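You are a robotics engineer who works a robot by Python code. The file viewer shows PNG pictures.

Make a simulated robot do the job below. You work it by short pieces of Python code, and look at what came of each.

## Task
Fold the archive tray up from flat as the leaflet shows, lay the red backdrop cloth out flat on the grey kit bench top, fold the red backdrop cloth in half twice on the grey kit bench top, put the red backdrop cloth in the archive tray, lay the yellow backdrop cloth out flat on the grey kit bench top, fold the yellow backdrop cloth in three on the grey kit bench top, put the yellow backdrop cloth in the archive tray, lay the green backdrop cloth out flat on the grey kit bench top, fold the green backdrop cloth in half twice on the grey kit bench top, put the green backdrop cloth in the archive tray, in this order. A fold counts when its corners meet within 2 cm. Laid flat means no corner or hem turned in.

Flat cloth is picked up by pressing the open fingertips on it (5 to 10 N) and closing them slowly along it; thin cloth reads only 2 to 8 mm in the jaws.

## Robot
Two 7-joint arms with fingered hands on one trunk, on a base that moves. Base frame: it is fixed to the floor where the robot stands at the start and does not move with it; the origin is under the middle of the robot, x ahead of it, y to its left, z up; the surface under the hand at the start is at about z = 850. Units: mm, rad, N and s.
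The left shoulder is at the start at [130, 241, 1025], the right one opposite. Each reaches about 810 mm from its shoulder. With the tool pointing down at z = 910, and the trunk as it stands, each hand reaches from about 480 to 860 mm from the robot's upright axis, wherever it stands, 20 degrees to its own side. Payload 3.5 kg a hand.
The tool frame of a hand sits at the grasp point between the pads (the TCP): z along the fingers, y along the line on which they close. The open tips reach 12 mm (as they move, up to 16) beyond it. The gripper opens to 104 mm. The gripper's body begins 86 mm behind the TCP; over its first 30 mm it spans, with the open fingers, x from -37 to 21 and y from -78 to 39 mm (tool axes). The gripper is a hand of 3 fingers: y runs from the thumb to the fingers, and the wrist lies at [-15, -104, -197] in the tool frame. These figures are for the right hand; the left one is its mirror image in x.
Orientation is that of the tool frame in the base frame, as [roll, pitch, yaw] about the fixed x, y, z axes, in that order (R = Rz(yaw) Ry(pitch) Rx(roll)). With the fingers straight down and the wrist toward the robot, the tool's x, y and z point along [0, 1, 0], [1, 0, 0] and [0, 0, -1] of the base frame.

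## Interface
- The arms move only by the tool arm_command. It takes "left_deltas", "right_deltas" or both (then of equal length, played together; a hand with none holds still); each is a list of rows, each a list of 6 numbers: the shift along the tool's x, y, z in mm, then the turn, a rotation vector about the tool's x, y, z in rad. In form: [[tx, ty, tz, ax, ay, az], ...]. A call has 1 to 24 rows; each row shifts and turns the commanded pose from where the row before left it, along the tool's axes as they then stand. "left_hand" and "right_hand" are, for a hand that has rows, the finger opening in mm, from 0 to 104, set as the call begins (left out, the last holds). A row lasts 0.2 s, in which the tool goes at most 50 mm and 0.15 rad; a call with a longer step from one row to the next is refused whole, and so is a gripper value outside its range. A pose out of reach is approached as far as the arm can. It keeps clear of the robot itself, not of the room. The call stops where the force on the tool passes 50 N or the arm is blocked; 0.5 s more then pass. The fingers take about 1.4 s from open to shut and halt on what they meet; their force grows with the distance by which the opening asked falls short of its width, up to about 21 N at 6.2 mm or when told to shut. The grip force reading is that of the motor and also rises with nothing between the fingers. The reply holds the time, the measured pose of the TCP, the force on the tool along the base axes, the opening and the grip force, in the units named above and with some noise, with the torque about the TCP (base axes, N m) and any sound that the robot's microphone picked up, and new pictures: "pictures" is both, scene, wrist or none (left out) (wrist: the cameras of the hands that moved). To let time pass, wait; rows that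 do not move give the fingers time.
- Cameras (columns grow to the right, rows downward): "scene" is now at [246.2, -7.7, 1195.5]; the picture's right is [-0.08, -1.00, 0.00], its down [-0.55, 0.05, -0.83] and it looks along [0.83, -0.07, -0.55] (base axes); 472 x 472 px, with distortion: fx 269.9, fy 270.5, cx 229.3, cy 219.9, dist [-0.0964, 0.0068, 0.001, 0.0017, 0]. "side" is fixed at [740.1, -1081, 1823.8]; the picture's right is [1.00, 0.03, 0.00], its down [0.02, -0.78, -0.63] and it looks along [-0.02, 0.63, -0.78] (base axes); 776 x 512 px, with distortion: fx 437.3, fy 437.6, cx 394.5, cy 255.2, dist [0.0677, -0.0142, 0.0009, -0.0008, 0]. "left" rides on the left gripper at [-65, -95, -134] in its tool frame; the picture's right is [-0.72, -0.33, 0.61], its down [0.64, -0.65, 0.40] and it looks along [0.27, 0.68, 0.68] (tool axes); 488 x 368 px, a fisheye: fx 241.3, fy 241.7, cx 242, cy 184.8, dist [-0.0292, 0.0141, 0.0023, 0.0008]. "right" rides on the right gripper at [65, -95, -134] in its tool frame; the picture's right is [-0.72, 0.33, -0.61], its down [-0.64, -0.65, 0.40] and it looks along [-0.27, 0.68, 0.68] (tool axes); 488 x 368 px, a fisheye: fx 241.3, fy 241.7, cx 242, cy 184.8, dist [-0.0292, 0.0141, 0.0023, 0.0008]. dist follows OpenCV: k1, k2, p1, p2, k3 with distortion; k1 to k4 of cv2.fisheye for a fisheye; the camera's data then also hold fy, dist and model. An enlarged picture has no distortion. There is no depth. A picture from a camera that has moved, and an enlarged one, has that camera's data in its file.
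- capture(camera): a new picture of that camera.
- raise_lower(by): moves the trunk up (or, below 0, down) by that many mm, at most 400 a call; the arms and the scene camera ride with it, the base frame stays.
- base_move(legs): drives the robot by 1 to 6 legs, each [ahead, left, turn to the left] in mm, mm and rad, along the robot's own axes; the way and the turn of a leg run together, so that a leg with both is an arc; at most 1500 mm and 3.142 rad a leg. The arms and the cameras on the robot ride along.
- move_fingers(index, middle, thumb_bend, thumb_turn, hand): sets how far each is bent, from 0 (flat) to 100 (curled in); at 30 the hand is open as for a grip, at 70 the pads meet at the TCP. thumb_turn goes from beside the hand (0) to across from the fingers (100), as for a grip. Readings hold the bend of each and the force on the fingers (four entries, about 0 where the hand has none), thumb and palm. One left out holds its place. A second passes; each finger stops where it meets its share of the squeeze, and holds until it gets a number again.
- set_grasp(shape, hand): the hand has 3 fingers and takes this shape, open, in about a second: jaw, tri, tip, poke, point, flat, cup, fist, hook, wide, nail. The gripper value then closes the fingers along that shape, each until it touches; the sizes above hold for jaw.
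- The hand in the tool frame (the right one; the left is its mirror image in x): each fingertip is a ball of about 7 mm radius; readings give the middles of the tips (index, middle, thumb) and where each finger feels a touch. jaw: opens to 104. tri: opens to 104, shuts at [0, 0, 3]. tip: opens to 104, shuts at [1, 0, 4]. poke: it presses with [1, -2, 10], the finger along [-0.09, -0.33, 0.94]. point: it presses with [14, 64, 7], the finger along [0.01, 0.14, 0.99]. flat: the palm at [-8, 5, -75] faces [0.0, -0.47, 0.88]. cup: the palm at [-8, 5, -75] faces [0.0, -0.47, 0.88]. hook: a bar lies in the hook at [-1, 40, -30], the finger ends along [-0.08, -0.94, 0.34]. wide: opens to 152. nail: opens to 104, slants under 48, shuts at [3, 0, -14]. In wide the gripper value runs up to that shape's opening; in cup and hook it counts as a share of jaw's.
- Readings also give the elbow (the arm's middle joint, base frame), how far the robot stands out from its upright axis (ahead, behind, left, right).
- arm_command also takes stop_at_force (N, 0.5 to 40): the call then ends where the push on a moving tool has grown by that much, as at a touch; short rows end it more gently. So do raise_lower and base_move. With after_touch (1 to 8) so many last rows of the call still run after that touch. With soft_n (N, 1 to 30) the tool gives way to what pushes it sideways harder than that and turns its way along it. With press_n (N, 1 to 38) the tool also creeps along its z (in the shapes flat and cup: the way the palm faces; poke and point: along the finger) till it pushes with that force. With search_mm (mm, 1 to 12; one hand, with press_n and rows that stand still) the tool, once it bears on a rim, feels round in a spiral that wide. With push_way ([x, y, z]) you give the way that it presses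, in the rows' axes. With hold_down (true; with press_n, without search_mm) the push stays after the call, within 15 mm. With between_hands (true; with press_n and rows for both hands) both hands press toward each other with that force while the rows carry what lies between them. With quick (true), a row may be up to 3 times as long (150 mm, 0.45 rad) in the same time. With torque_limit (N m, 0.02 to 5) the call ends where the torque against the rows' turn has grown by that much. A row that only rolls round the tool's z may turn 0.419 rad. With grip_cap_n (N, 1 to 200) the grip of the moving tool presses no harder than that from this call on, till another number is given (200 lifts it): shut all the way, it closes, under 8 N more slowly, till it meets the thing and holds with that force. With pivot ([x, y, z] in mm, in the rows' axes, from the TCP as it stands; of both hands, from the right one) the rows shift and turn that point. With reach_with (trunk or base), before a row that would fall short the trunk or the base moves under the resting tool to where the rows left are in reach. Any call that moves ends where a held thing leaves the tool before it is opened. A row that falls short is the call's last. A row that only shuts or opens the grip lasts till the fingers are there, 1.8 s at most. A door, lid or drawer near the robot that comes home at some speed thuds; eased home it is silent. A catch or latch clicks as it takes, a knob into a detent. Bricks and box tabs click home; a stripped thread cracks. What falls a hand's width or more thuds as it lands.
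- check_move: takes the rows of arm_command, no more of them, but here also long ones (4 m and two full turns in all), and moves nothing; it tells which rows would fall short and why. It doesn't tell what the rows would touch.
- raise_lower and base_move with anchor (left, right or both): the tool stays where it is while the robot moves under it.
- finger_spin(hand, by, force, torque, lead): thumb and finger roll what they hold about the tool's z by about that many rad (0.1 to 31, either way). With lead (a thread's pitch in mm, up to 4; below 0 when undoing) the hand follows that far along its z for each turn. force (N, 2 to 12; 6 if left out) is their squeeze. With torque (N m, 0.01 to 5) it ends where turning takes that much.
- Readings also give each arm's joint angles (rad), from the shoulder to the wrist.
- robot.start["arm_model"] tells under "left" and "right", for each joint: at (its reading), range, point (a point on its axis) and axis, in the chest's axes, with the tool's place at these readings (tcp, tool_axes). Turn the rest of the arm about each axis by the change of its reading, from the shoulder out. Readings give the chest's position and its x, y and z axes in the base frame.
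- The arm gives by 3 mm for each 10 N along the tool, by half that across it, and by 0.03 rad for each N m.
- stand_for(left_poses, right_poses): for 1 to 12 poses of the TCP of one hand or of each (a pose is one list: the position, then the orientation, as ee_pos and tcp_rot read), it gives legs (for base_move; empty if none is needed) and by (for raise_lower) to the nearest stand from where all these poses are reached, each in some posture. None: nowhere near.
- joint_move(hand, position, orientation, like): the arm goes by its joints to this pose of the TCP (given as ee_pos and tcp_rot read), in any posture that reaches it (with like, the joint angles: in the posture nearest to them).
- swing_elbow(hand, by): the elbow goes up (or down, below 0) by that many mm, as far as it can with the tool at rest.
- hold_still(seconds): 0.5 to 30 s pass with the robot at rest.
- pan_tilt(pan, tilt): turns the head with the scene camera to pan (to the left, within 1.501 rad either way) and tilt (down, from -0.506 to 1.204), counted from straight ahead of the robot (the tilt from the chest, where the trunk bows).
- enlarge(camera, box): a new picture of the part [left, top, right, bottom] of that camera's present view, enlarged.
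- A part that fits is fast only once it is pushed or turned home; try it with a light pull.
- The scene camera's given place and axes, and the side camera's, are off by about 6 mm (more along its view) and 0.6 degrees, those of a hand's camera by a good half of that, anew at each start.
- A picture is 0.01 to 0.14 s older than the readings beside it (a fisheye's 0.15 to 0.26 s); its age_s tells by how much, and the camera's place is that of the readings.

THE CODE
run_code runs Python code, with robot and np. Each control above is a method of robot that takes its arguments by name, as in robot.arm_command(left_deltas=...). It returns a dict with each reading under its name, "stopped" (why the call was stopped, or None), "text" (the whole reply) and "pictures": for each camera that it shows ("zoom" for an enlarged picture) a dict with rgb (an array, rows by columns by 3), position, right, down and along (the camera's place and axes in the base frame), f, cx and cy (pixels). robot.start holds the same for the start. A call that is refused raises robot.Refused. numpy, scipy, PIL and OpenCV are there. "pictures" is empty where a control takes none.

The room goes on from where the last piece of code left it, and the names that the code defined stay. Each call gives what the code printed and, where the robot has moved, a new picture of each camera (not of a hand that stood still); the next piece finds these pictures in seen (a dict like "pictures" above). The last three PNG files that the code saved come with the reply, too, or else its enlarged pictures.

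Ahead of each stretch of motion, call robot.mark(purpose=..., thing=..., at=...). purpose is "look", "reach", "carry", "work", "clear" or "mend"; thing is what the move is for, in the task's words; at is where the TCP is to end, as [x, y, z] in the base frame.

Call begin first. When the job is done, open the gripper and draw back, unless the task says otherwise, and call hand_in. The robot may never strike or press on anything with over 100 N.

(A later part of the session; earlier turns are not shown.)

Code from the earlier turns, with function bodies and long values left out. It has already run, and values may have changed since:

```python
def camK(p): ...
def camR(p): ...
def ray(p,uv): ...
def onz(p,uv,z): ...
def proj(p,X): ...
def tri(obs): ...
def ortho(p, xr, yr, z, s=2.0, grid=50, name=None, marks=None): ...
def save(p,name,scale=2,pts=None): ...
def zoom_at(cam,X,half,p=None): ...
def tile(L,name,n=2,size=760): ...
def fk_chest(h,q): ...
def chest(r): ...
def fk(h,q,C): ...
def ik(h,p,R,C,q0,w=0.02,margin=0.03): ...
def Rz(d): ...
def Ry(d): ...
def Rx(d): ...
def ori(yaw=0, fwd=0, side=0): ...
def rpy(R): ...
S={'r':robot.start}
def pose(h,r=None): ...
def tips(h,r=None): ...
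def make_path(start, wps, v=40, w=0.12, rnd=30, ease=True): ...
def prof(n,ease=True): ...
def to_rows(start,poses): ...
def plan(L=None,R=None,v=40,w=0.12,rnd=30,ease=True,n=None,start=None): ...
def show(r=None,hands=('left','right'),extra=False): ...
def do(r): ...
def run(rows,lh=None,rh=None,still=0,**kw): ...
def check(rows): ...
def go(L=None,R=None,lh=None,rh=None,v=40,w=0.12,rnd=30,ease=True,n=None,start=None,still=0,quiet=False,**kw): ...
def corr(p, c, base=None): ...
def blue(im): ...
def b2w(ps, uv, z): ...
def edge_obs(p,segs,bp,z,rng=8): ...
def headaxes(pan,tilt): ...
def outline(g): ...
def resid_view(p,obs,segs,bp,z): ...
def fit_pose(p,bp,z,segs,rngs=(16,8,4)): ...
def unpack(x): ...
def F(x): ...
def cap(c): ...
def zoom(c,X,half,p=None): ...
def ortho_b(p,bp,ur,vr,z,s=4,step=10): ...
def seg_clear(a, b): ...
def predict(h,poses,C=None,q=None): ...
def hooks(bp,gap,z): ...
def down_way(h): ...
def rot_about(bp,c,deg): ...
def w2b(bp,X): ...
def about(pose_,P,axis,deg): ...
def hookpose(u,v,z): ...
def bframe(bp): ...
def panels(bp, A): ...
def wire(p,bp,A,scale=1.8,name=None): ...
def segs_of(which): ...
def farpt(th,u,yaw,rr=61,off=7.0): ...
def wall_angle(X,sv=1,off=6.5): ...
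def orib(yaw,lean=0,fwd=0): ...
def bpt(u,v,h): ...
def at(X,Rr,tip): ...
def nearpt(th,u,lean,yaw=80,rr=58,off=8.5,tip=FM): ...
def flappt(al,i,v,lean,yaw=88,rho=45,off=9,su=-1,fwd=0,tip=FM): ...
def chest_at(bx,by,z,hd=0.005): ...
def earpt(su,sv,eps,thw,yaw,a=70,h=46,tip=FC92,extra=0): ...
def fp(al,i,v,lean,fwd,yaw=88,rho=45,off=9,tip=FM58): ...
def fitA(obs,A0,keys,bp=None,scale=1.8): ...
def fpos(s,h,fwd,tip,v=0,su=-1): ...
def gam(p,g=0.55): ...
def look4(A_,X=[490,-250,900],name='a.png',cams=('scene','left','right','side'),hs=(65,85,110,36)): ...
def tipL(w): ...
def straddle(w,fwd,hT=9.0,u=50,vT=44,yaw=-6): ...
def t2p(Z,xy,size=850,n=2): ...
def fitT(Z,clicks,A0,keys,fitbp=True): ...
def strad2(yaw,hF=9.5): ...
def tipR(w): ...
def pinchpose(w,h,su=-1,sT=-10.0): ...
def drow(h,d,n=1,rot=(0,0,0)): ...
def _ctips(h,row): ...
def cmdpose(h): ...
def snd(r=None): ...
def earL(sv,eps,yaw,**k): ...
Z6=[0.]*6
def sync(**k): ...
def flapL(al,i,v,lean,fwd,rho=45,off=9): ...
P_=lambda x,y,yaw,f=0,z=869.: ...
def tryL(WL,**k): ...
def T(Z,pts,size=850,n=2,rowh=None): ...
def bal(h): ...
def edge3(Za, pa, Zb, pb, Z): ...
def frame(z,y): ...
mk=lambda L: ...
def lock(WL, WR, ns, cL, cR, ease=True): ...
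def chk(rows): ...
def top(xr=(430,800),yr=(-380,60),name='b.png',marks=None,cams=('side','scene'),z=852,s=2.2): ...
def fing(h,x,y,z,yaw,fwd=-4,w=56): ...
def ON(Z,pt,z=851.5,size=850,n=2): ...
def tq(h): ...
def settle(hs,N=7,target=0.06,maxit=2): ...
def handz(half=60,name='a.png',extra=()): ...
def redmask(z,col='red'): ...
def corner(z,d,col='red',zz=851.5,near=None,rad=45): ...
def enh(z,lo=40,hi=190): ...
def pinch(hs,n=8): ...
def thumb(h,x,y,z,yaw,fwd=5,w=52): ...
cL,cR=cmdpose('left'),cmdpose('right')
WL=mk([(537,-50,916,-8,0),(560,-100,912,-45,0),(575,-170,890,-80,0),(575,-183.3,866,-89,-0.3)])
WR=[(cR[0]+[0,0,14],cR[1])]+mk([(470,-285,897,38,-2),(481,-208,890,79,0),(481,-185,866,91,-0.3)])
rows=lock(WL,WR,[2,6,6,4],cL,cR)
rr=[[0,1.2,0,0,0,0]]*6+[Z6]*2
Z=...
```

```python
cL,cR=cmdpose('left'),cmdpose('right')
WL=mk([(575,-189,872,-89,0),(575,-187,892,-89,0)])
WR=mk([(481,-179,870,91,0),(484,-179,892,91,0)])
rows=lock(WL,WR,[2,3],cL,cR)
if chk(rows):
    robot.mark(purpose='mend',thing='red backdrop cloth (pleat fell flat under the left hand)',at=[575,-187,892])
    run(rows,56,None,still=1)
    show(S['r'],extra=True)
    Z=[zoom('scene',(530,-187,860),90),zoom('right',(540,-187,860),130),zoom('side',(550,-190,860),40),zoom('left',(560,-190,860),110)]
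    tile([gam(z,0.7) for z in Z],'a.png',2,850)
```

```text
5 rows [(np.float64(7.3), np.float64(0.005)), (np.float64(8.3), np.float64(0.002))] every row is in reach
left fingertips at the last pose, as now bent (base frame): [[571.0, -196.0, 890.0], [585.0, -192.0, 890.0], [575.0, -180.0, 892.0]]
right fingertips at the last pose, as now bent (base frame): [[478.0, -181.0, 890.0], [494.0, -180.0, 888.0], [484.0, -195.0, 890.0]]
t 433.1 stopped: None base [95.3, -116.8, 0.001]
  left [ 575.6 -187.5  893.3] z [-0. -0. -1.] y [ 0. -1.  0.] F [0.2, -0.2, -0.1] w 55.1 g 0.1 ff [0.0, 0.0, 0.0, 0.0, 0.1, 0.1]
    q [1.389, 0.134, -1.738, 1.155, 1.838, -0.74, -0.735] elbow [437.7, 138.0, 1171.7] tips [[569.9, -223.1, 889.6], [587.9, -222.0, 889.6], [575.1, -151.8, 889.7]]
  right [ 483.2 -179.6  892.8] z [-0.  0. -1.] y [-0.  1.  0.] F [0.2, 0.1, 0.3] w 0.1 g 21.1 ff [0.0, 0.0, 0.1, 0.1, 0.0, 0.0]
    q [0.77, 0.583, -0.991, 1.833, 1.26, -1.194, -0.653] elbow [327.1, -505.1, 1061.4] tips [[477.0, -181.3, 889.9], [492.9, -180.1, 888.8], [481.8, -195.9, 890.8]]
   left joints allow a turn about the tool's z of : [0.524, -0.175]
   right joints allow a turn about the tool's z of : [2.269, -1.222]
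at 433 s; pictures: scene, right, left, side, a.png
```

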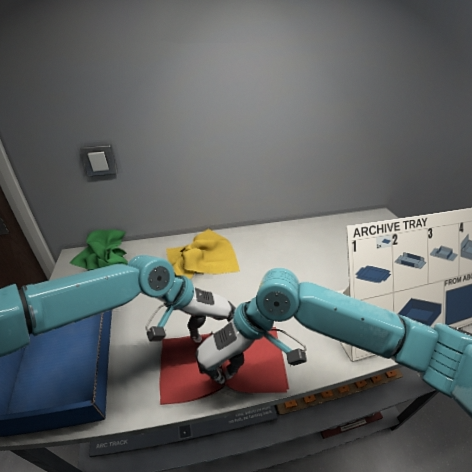

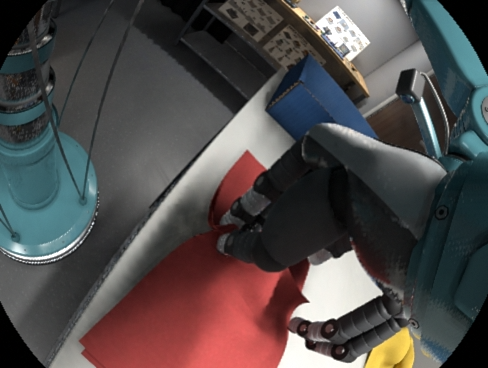

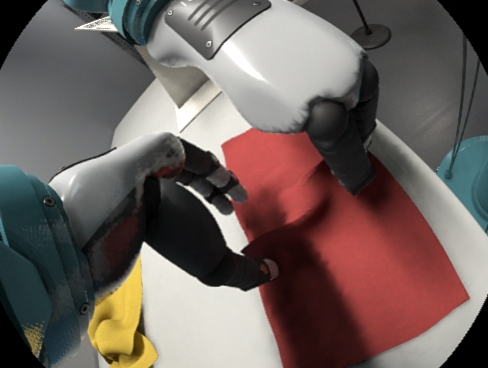

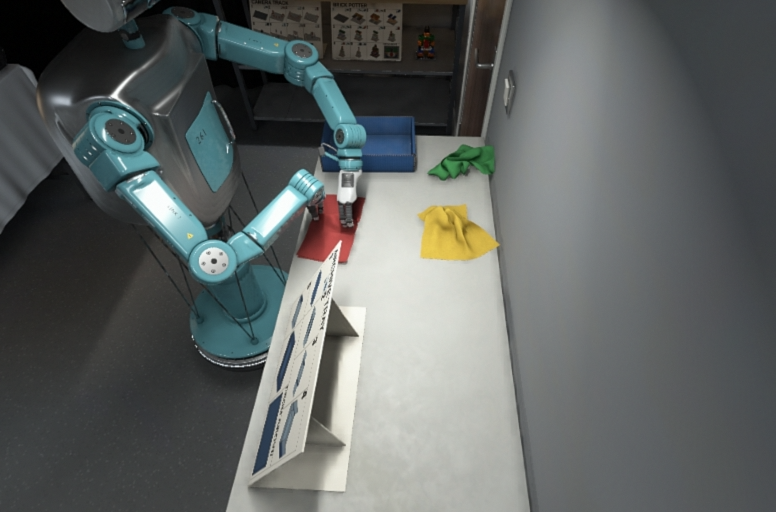

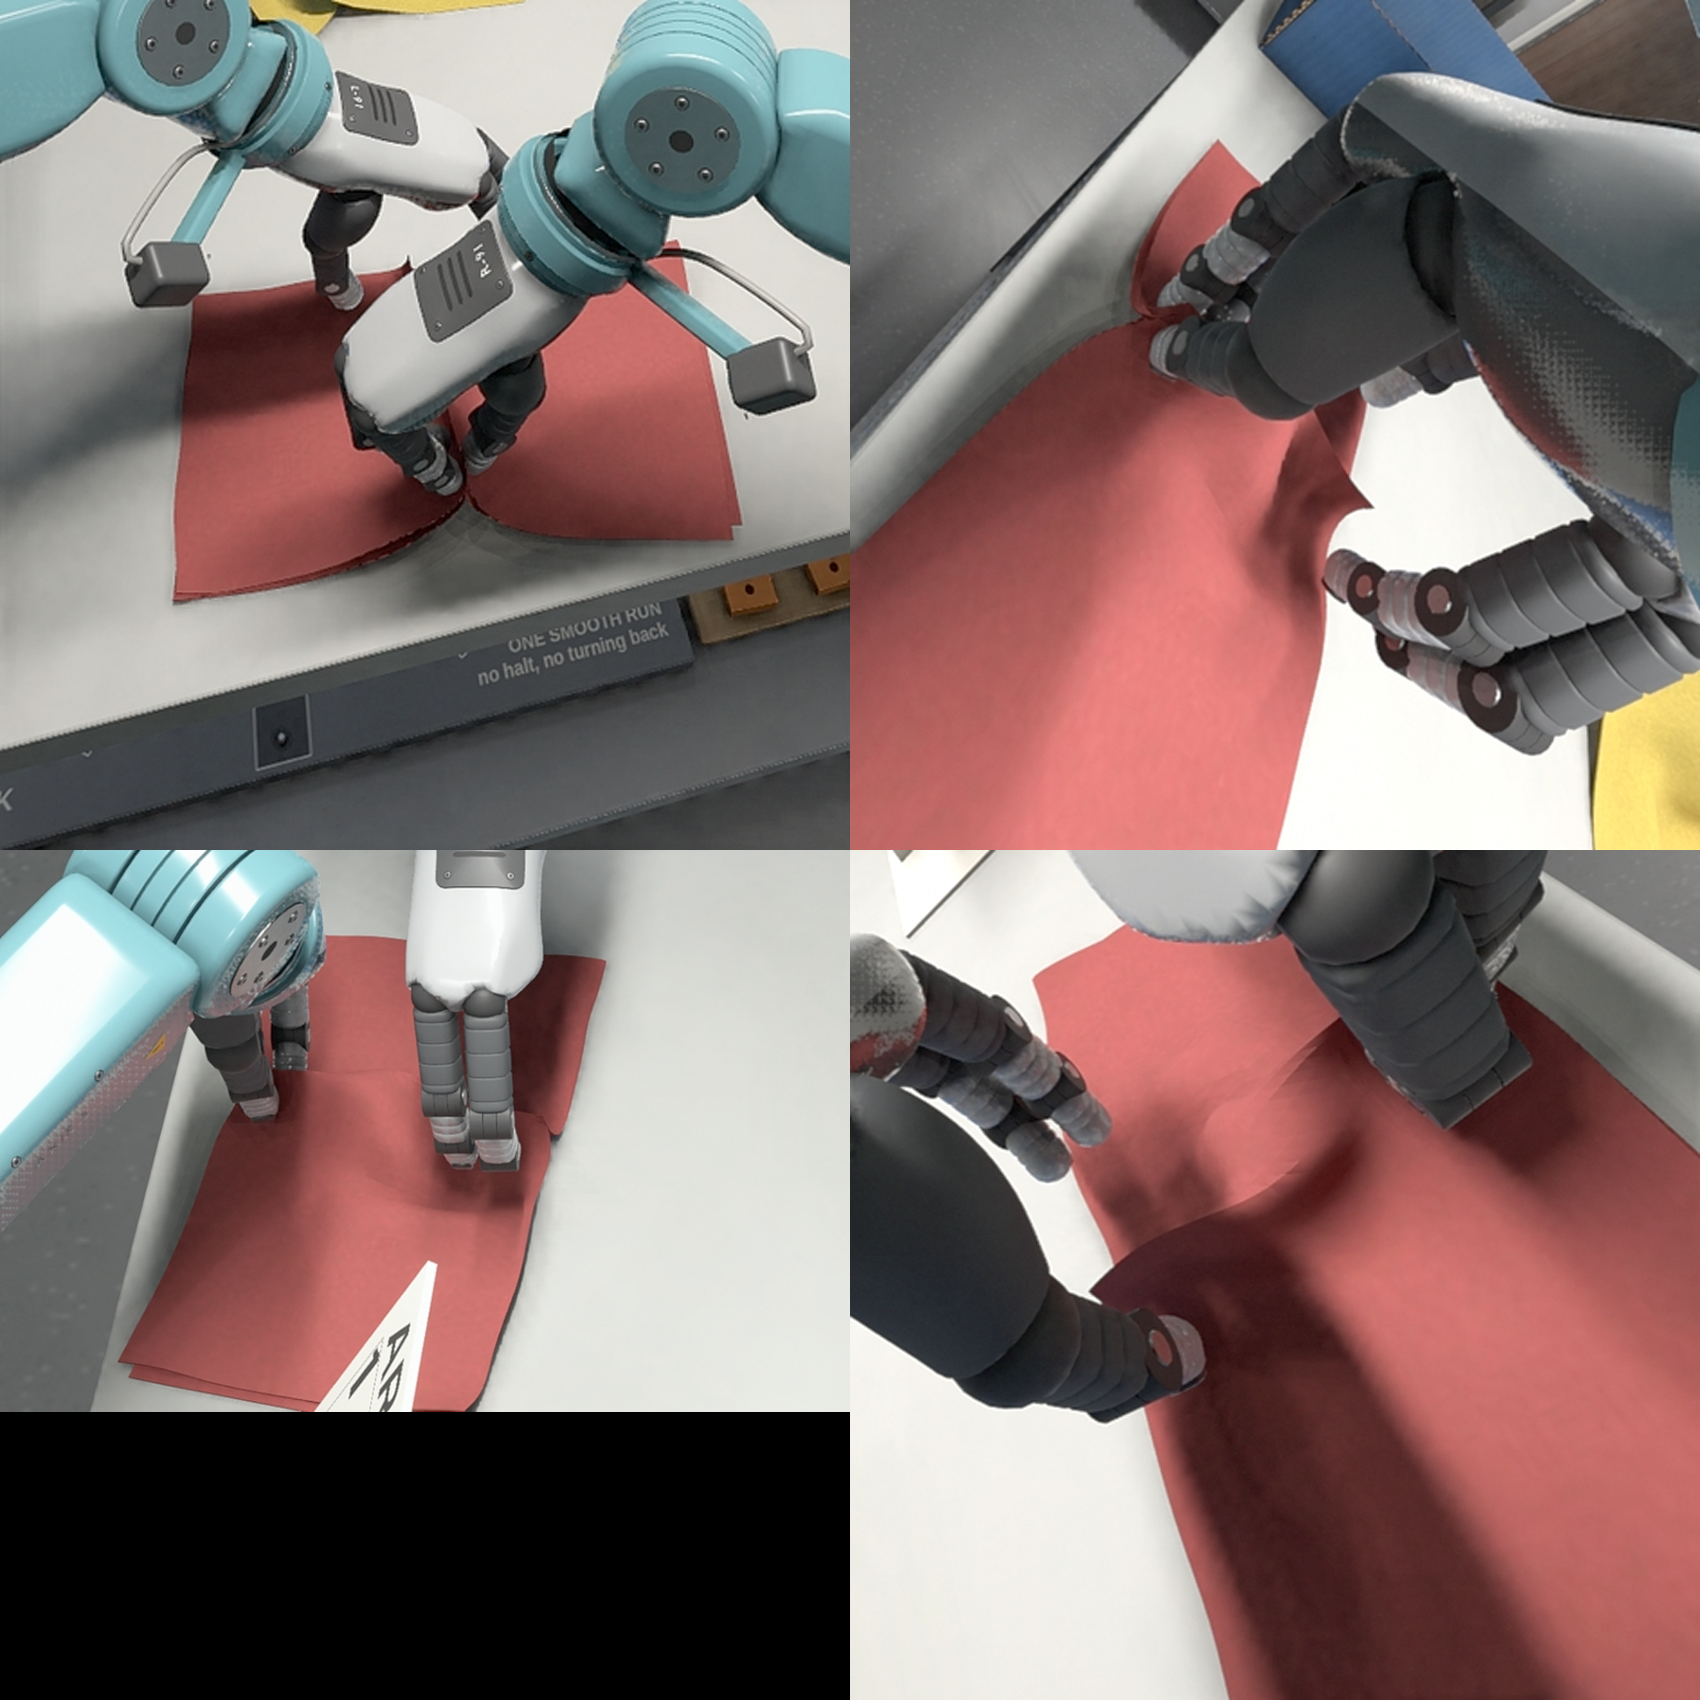

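```python
c=T(Z,[(1373,507),(1091,1297),(411,256)])
T(Z,[(606,961),(190,296)]);T(Z,[(678,241),(1033,975)])
Z2=[zoom('side',(595,-190,865),14),zoom('right',(595,-190,865),40),zoom('left',(590,-185,865),50),zoom('scene',(595,-180,870),20)]
tile([gam(z,0.55) for z in Z2],'a.png',2,850)
```

```text
[ 599.7 -186.   873. ] [1.4 1.8 2.8] [[626.5, -171.0], [613.0, -197.6], [612.7, -190.6]]
[618.4 -69.  849.3] [0.5 0.5] [[618.3, -71.3], [617.8, -68.9]]
[ 578.6 -336.2  863. ] [0.1 0.1] [[585.6, -340.3], [583.7, -353.9]]
at 433 s; pictures: a.png
```

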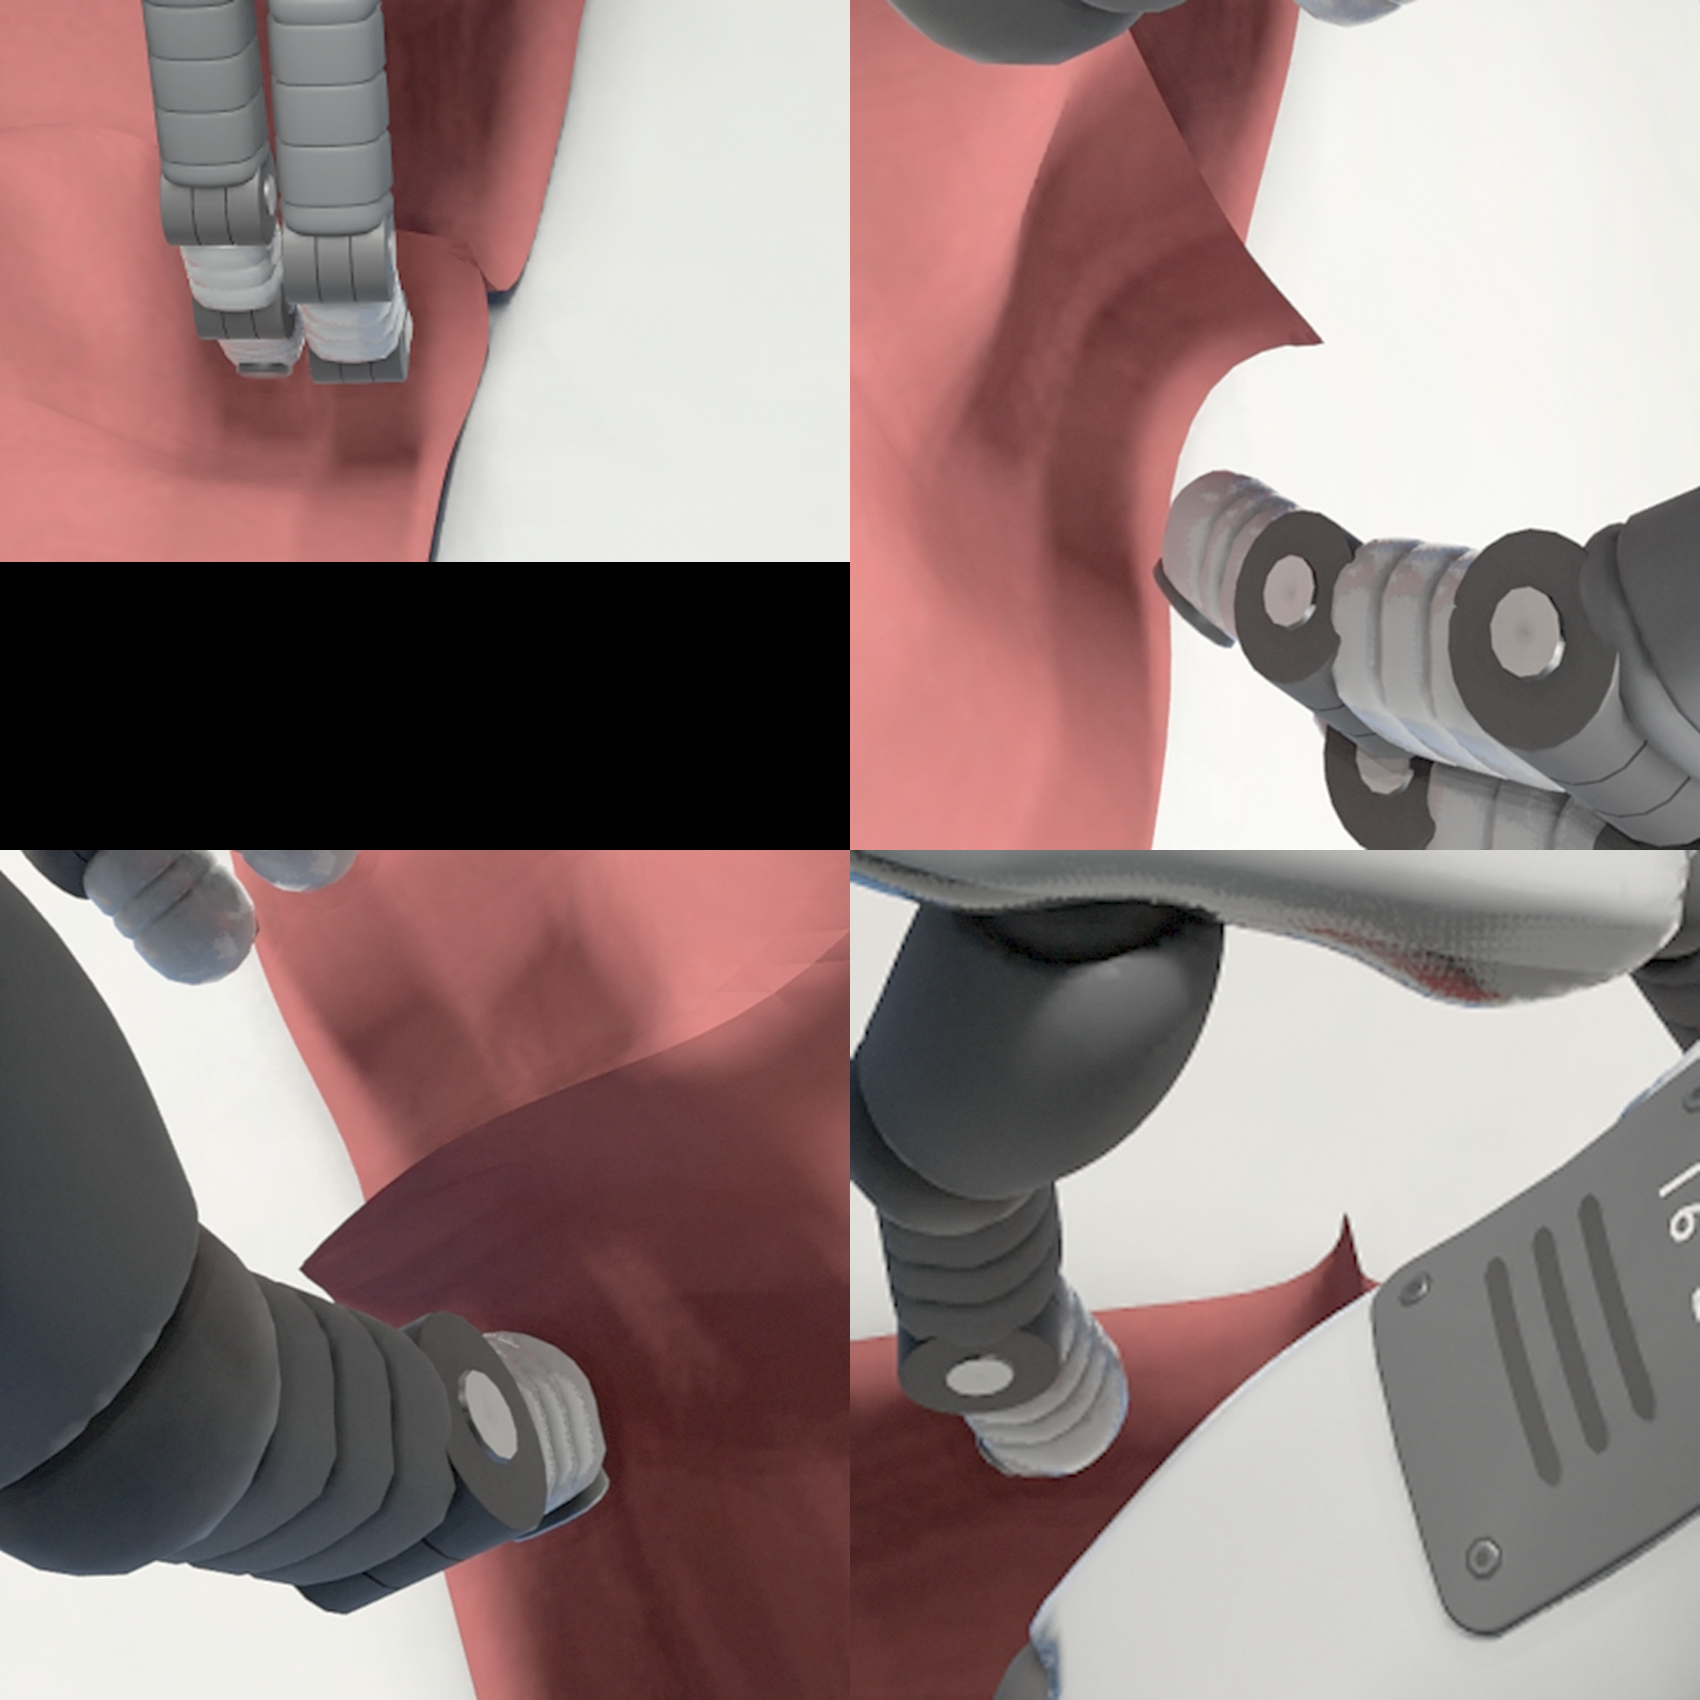

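```python
cL=cmdpose('left')
WL=mk([(576,-197,876,-96,-0.3),(576,-199.3,865.5,-98,-0.3)])
rows=lock(WL,None,[3,2],cL,None)
if chk(rows):
    robot.mark(purpose='mend',thing='red backdrop cloth (second fold, pinch anew)',at=[576,-199,863])
    run(rows,45,None)
    do(robot.arm_command(left_deltas=[Z6]*4,press_n=7))
    print(tq('left'),[k for k in S['r'] if 'torque' in k or 'mean' in k])
    show(S['r'],extra=True)
    Z=[zoom('scene',(530,-187,860),90),zoom('right',(570,-197,860),80),zoom('side',(550,-200,860),44),zoom('left',(570,-195,860),110)]
    tile([gam(z,0.6) for z in Z],'a.png',2,850)
```

```text
5 rows [(np.float64(7.3), np.float64(0.051))] every row is in reach
left fingertips at the last pose, as now bent (base frame): [[565.0, -233.0, 861.0], [582.0, -236.0, 861.0], [581.0, -164.0, 862.0]]
(np.float64(-0.15132431321024023), 8.0) ['left_mean force', 'left_wrist_torque', 'right_mean force', 'right_wrist_torque']
t 436.0 stopped: None base [95.3, -116.8, 0.001]
  left [ 576.  -200.3  862.6] z [-0. -0. -1.] y [-0.1 -1.   0. ] F [-1.0, -0.2, 8.0] w 44.6 g 0.2 ff [0.0, 0.0, 0.0, 0.1, 0.0, 0.1]
    q [1.285, 0.002, -1.651, 0.876, 1.915, -0.876, -1.079] elbow [423.6, 94.2, 1148.3] tips [[565.9, -227.9, 857.9], [583.8, -230.0, 858.3], [580.4, -170.8, 859.6]]
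  right [ 482.7 -179.3  892.9] z [ 0.  0. -1.] y [-0.  1.  0.] F [0.5, 0.1, -1.0] w 0.1 g 21.3 ff [0.0, 0.0, 0.0, 0.0, 0.0, 0.1]
    q [0.77, 0.583, -0.991, 1.833, 1.26, -1.194, -0.653] elbow [326.5, -502.5, 1064.6] tips [[476.5, -181.0, 890.0], [492.4, -179.8, 888.9], [483.4, -195.5, 890.7]]
   left_mean force : [-0.46, 0.66, 5.39]
   right_mean force : [-0.15, -0.28, -0.07]
   left joints allow a turn about the tool's z of : [0.175, -0.349]
at 437 s; pictures: scene, left, side, a.png
```

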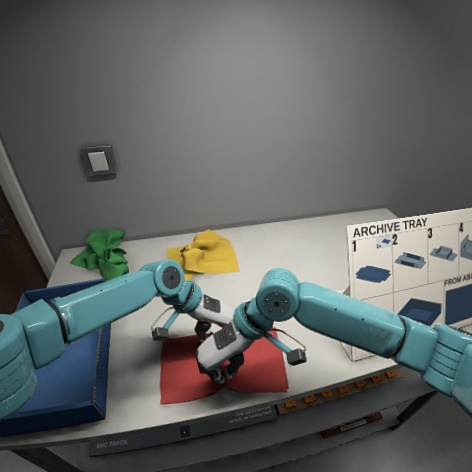

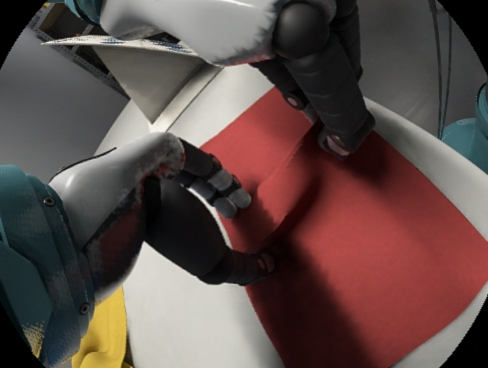

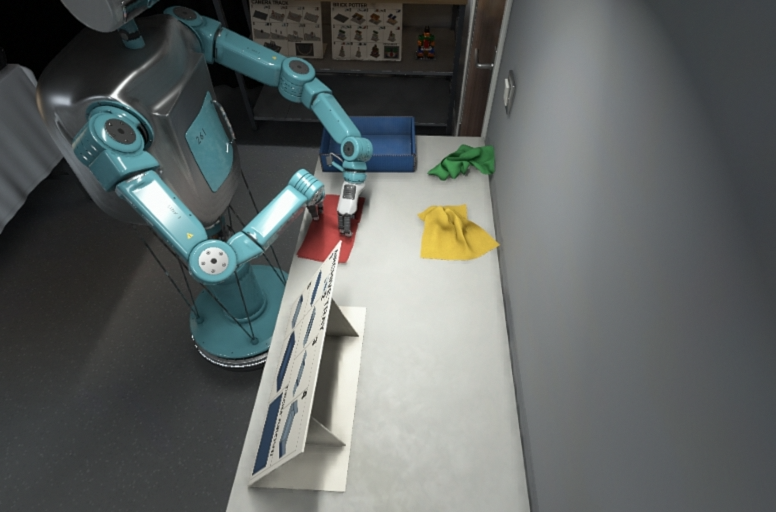

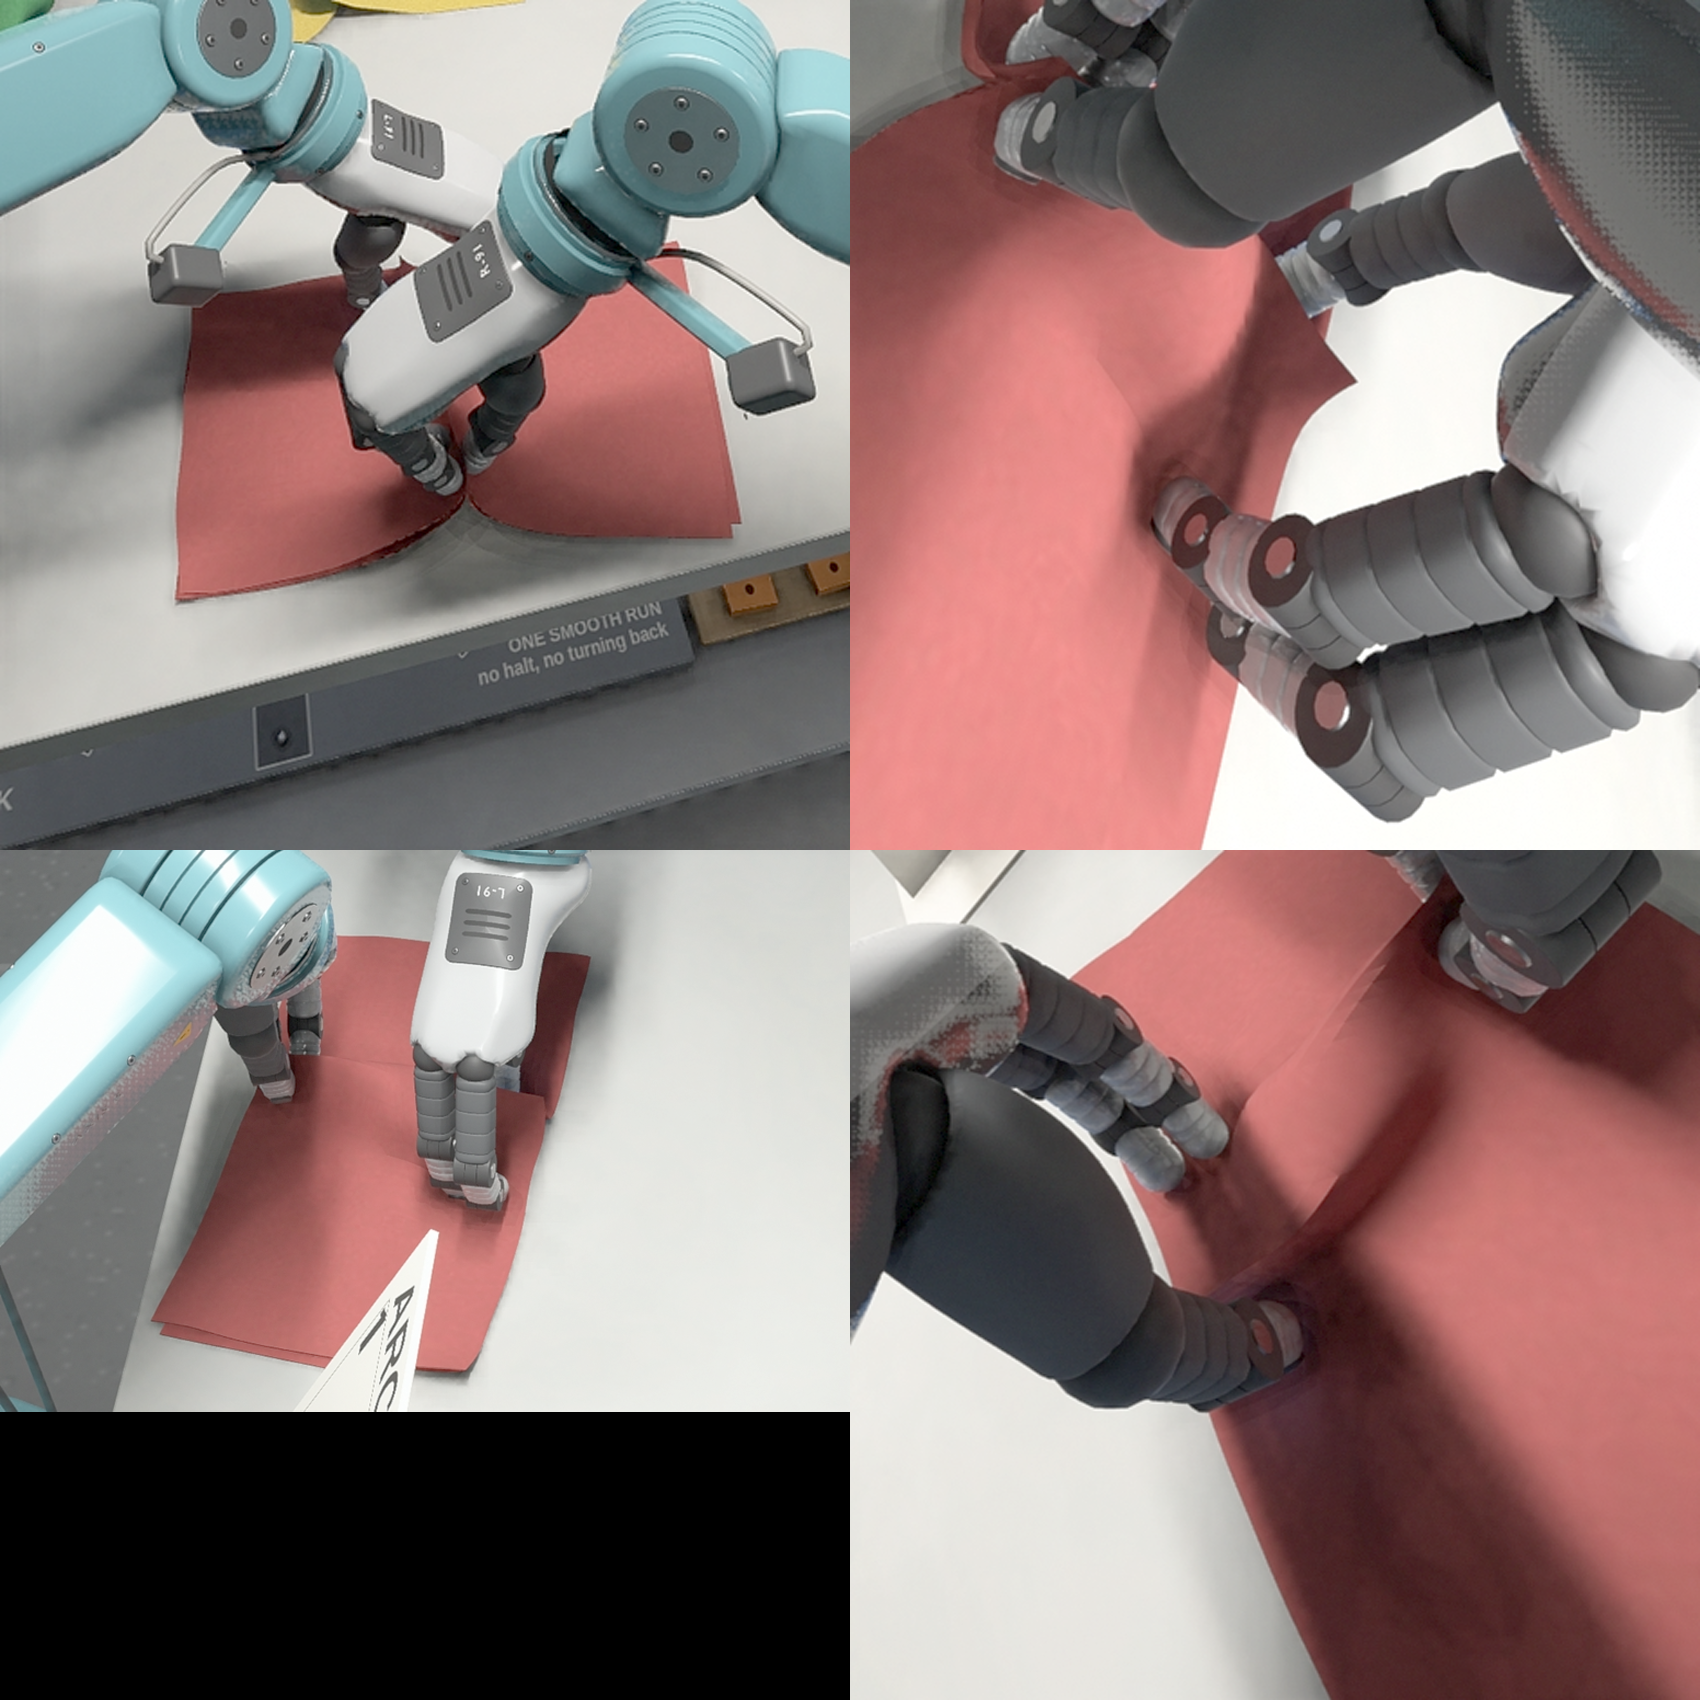

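```python
rr=[[0,-1.4,0,0,0,0]]*5+[Z6]*2
do(robot.arm_command(left_deltas=rr,left_hand=0,grip_cap_n=7.5,press_n=6))
show(S['r'])
do(robot.arm_command(left_deltas=[Z6]*3,left_hand=0,grip_cap_n=200,press_n=4))
show(S['r'],extra=True)
Z=[zoom('scene',(530,-187,860),90),zoom('right',(570,-197,860),80),zoom('side',(550,-200,860),44),zoom('left',(570,-195,860),110)]
tile([gam(z,0.6) for z in Z],'a.png',2,850)
ZZ=top((420,640),(-370,0),z=852,s=2.6)
```

```text
t 439.0 stopped: None base [95.3, -116.8, 0.001]
  left [ 577.2 -193.7  862.1] z [ 0.  0. -1.] y [-0.1 -1.  -0. ] F [-0.2, -1.3, 6.6] w 10.0 g 2.7 ff [0.1, 0.0, 0.0, 0.0, 0.0, 0.1]
  right [ 482.8 -179.6  893. ] z [ 0.  0. -1.] y [-0.  1.  0.] F [0.4, 0.2, 0.3] w 0.1 g 20.8 ff [0.1, 0.0, 0.0, 0.0, 0.1, 0.0]
   left_mean force : [-0.39, -0.44, 6.41]
   right_mean force : [0.1, 0.04, -0.12]
   left joints allow a turn about the tool's z of : [0.175, -0.349]
t 440.5 stopped: None base [95.4, -116.8, 0.001]
  left [ 577.3 -193.4  862.2] z [ 0.  0. -1.] y [-0.1 -1.  -0. ] F [-0.9, 0.8, 4.4] w 5.7 g 21.1 ff [0.1, 0.0, 0.1, 0.1, 0.1, 0.0]
    q [1.288, 0.023, -1.651, 0.901, 1.906, -0.88, -1.072] elbow [424.3, 100.0, 1148.1] tips [[569.6, -204.9, 859.4], [586.9, -201.0, 857.7], [576.1, -186.9, 859.3]]
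  right [ 483.4 -179.6  892.8] z [ 0.  0. -1.] y [-0.  1.  0.] F [2.4, -0.9, -1.1] w 0.1 g 21.5 ff [0.0, 0.0, 0.0, 0.0, 0.0, 0.0]
    q [0.77, 0.583, -0.991, 1.831, 1.26, -1.194, -0.653] elbow [326.1, -502.8, 1063.3] tips [[477.8, -182.0, 890.7], [493.1, -180.1, 888.8], [484.1, -195.8, 890.6]]
   left_mean force : [-1.06, 0.45, 5.34]
   right_mean force : [1.44, -0.31, -0.59]
   left joints allow a turn about the tool's z of : [0.349, -0.349]
at 442 s; pictures: scene, left, side, a.png, b.png
```

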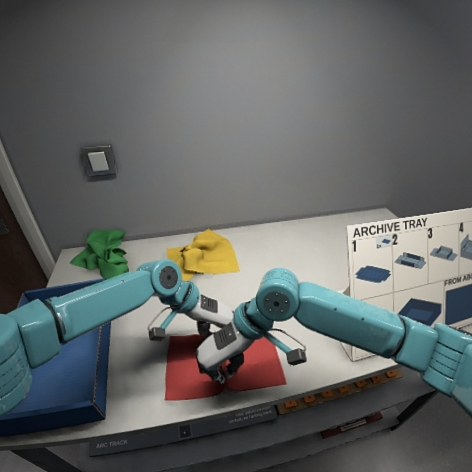

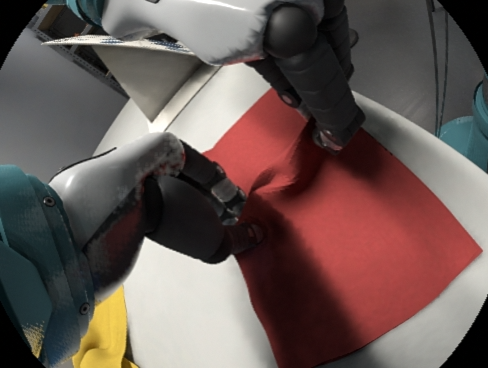

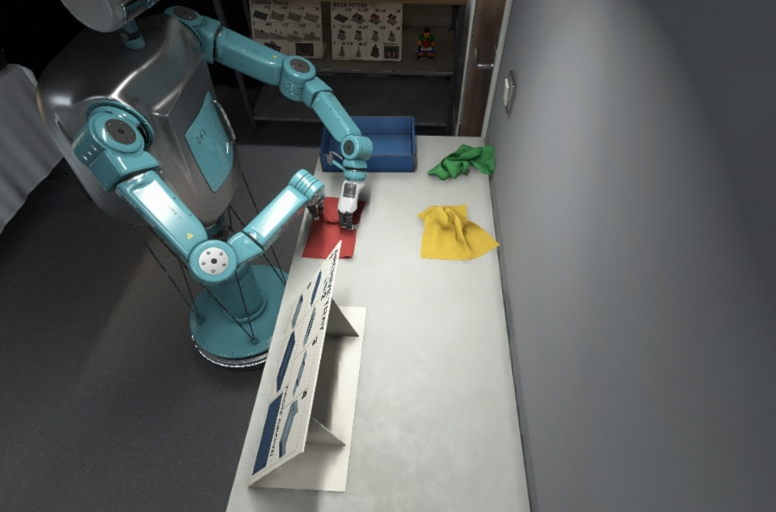

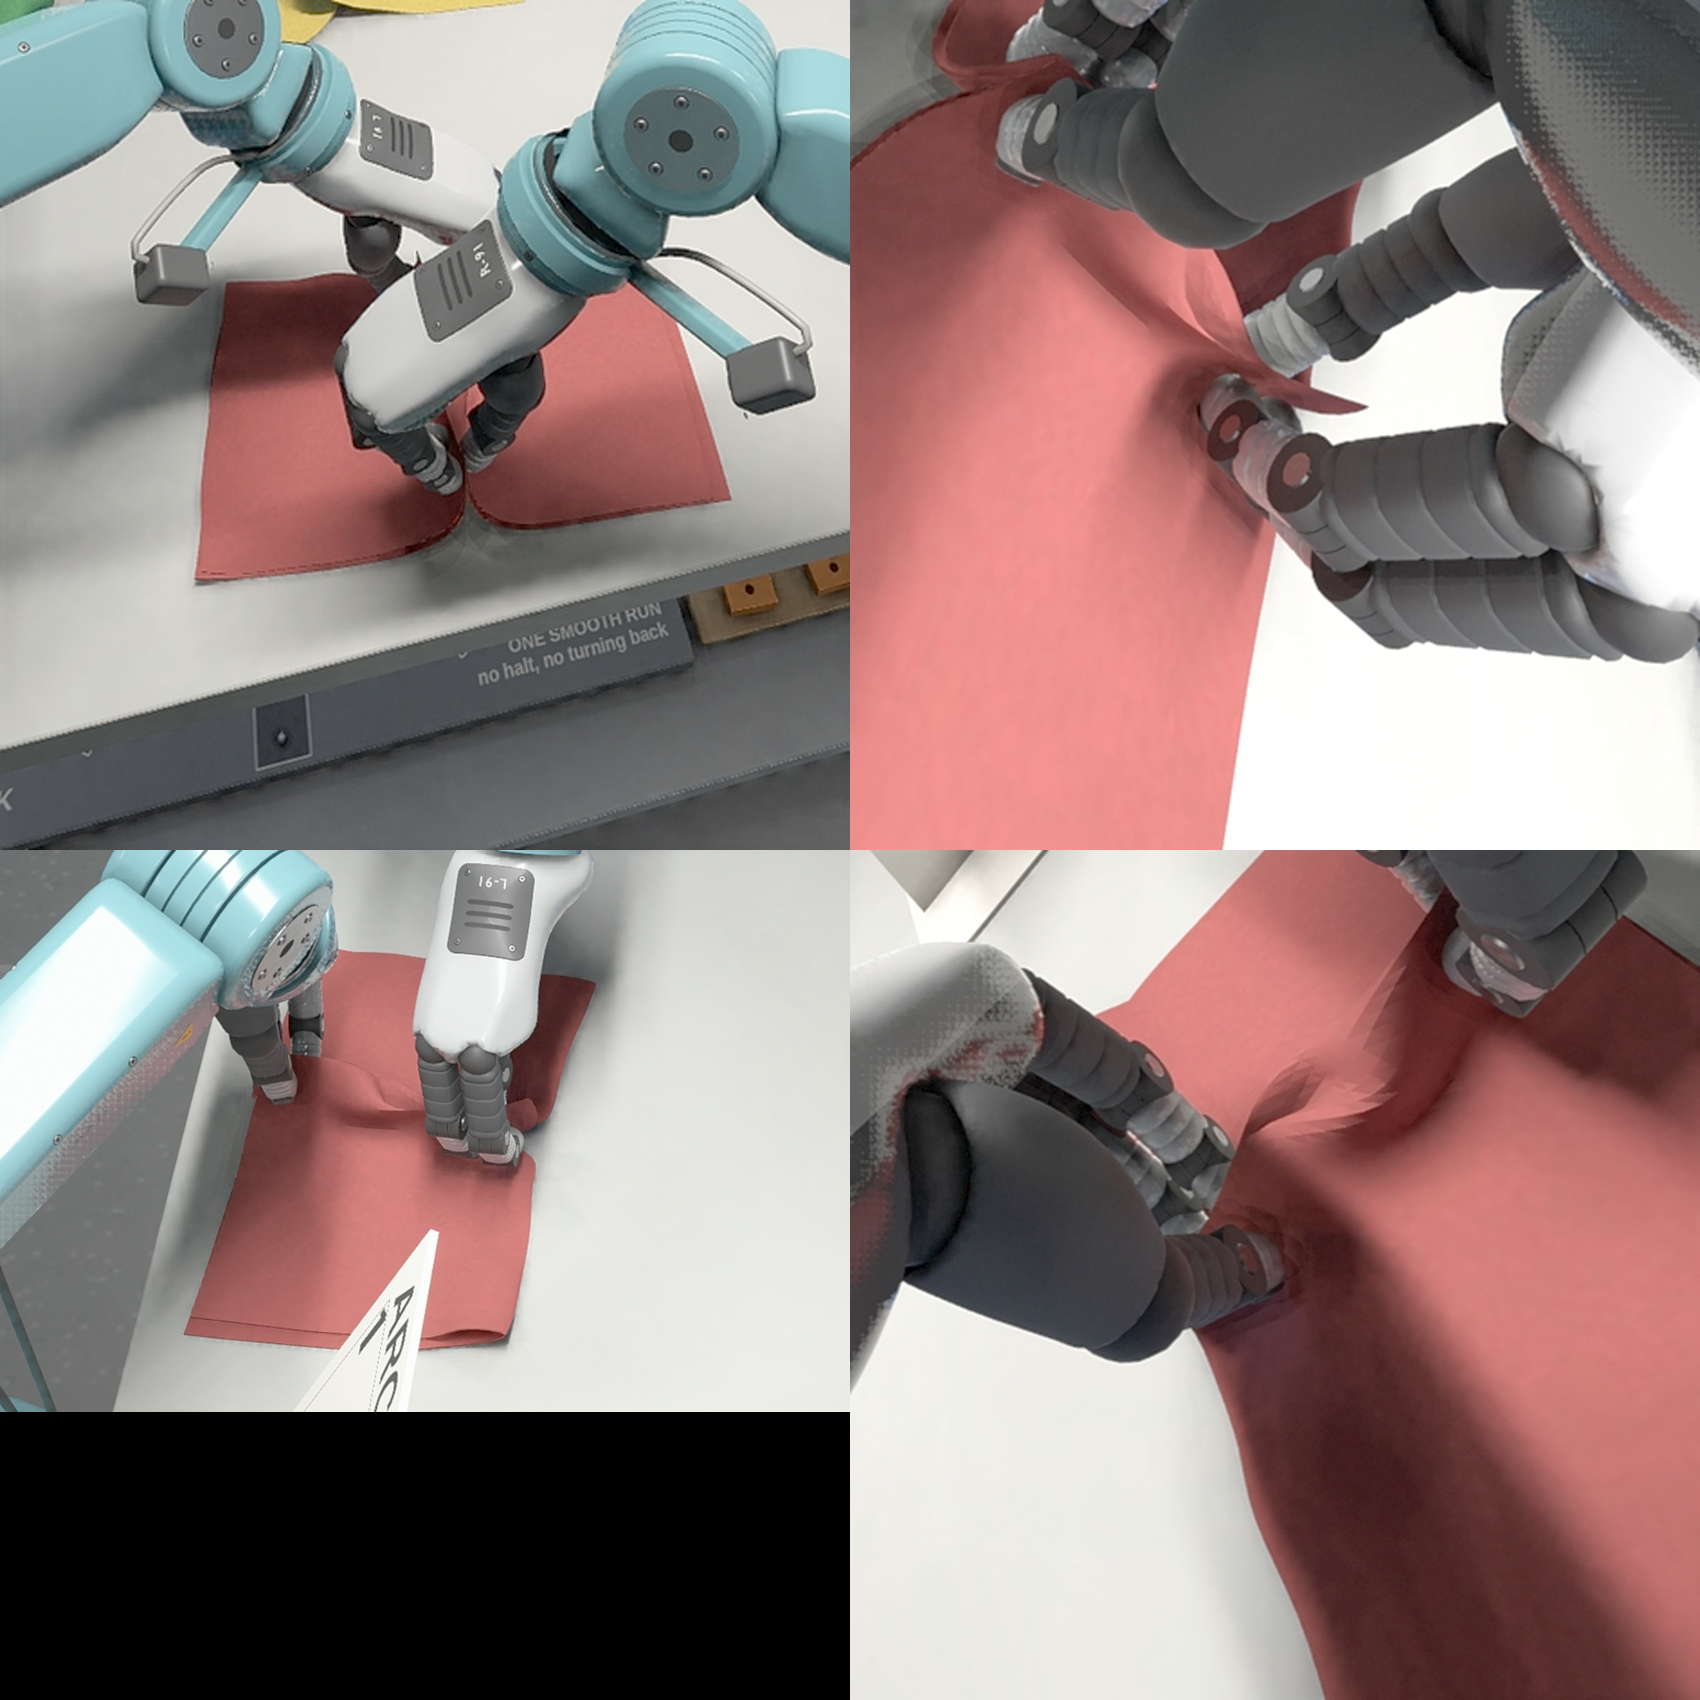

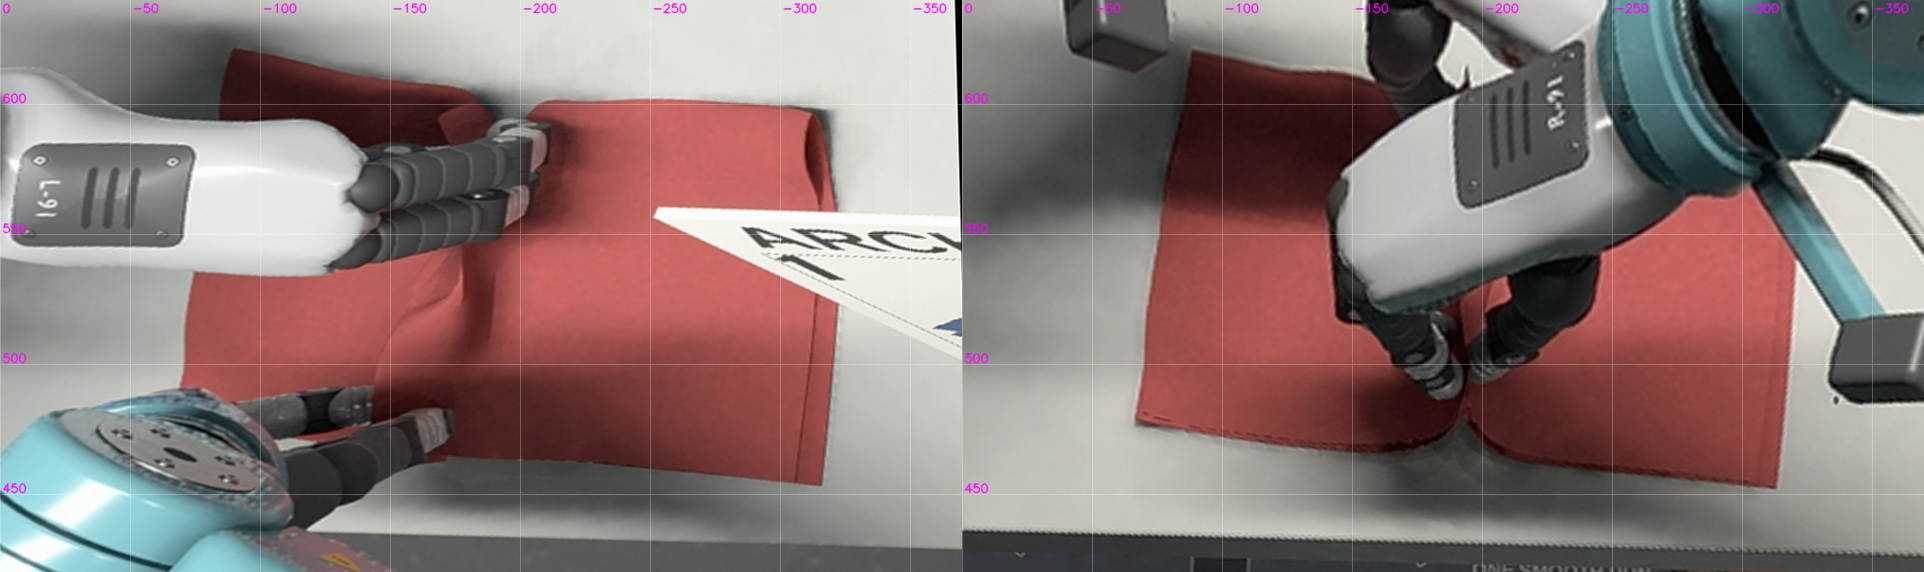

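```python
cL,cR=cmdpose('left'),cmdpose('right')
WL=mk([(579,-190,892,-94,0),(590,-160,950,-90,0),(600,-100,1000,-90,0)])
WR=mk([(485,-179,908,90,0),(495,-149,964,90,0),(505,-89,1014,90,0)])
rows=lock(WL,WR,[3,3,4],cL,cR)
if chk(rows):
    robot.mark(purpose='work',thing='red backdrop cloth (second fold)',at=[600,-100,1000])
    run(rows)
    show(S['r'],extra=True)
    Z=[zoom('scene',(550,-97,940),110),zoom('right',(550,-97,940),150),zoom('side',(550,-97,940),50),zoom('left',(550,-97,940),150)]
    tile([gam(z,0.7) for z in Z],'a.png',2,850)
```

```text
10 rows [(np.float64(24.8), np.float64(0.028)), (np.float64(25.1), np.float64(0.009))] every row is in reach
left fingertips at the last pose, as now bent (base frame): [[594.0, -112.0, 998.0], [610.0, -106.0, 995.0], [597.0, -94.0, 998.0]]
right fingertips at the last pose, as now bent (base frame): [[499.0, -91.0, 1012.0], [515.0, -90.0, 1010.0], [505.0, -105.0, 1012.0]]
t 444.1 stopped: None base [95.3, -116.8, 0.001]
  left [ 598.6  -99.2 1000.4] z [ 0.  0. -1.] y [ 0. -1. -0.] F [-1.1, -0.2, 0.3] w 5.5 g 21.1 ff [0.0, 0.1, 0.1, 0.0, 0.0, 0.1]
    q [1.55, 0.401, -1.607, 1.361, 1.918, -0.962, -0.766] elbow [432.7, 215.7, 1228.6] tips [[592.7, -111.7, 997.7], [609.2, -105.4, 995.9], [596.5, -92.9, 997.5]]
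  right [ 506.1  -89.1 1014.6] z [-0.  0. -1.] y [-0.  1.  0.] F [0.9, -1.0, 0.8] w 0.1 g 21.3 ff [0.1, 0.0, 0.1, 0.0, 0.1, 0.1]
    q [1.065, 0.3, -0.986, 1.768, 1.274, -1.4, -0.36] elbow [401.0, -425.1, 1109.6] tips [[500.5, -91.4, 1012.5], [515.8, -89.8, 1010.6], [506.5, -105.3, 1012.5]]
   left joints allow a turn about the tool's z of : [0.873, -1.396]
   right joints allow a turn about the tool's z of : [1.571, -1.396]
at 449 s; pictures: scene, right, left, side, a.png
```

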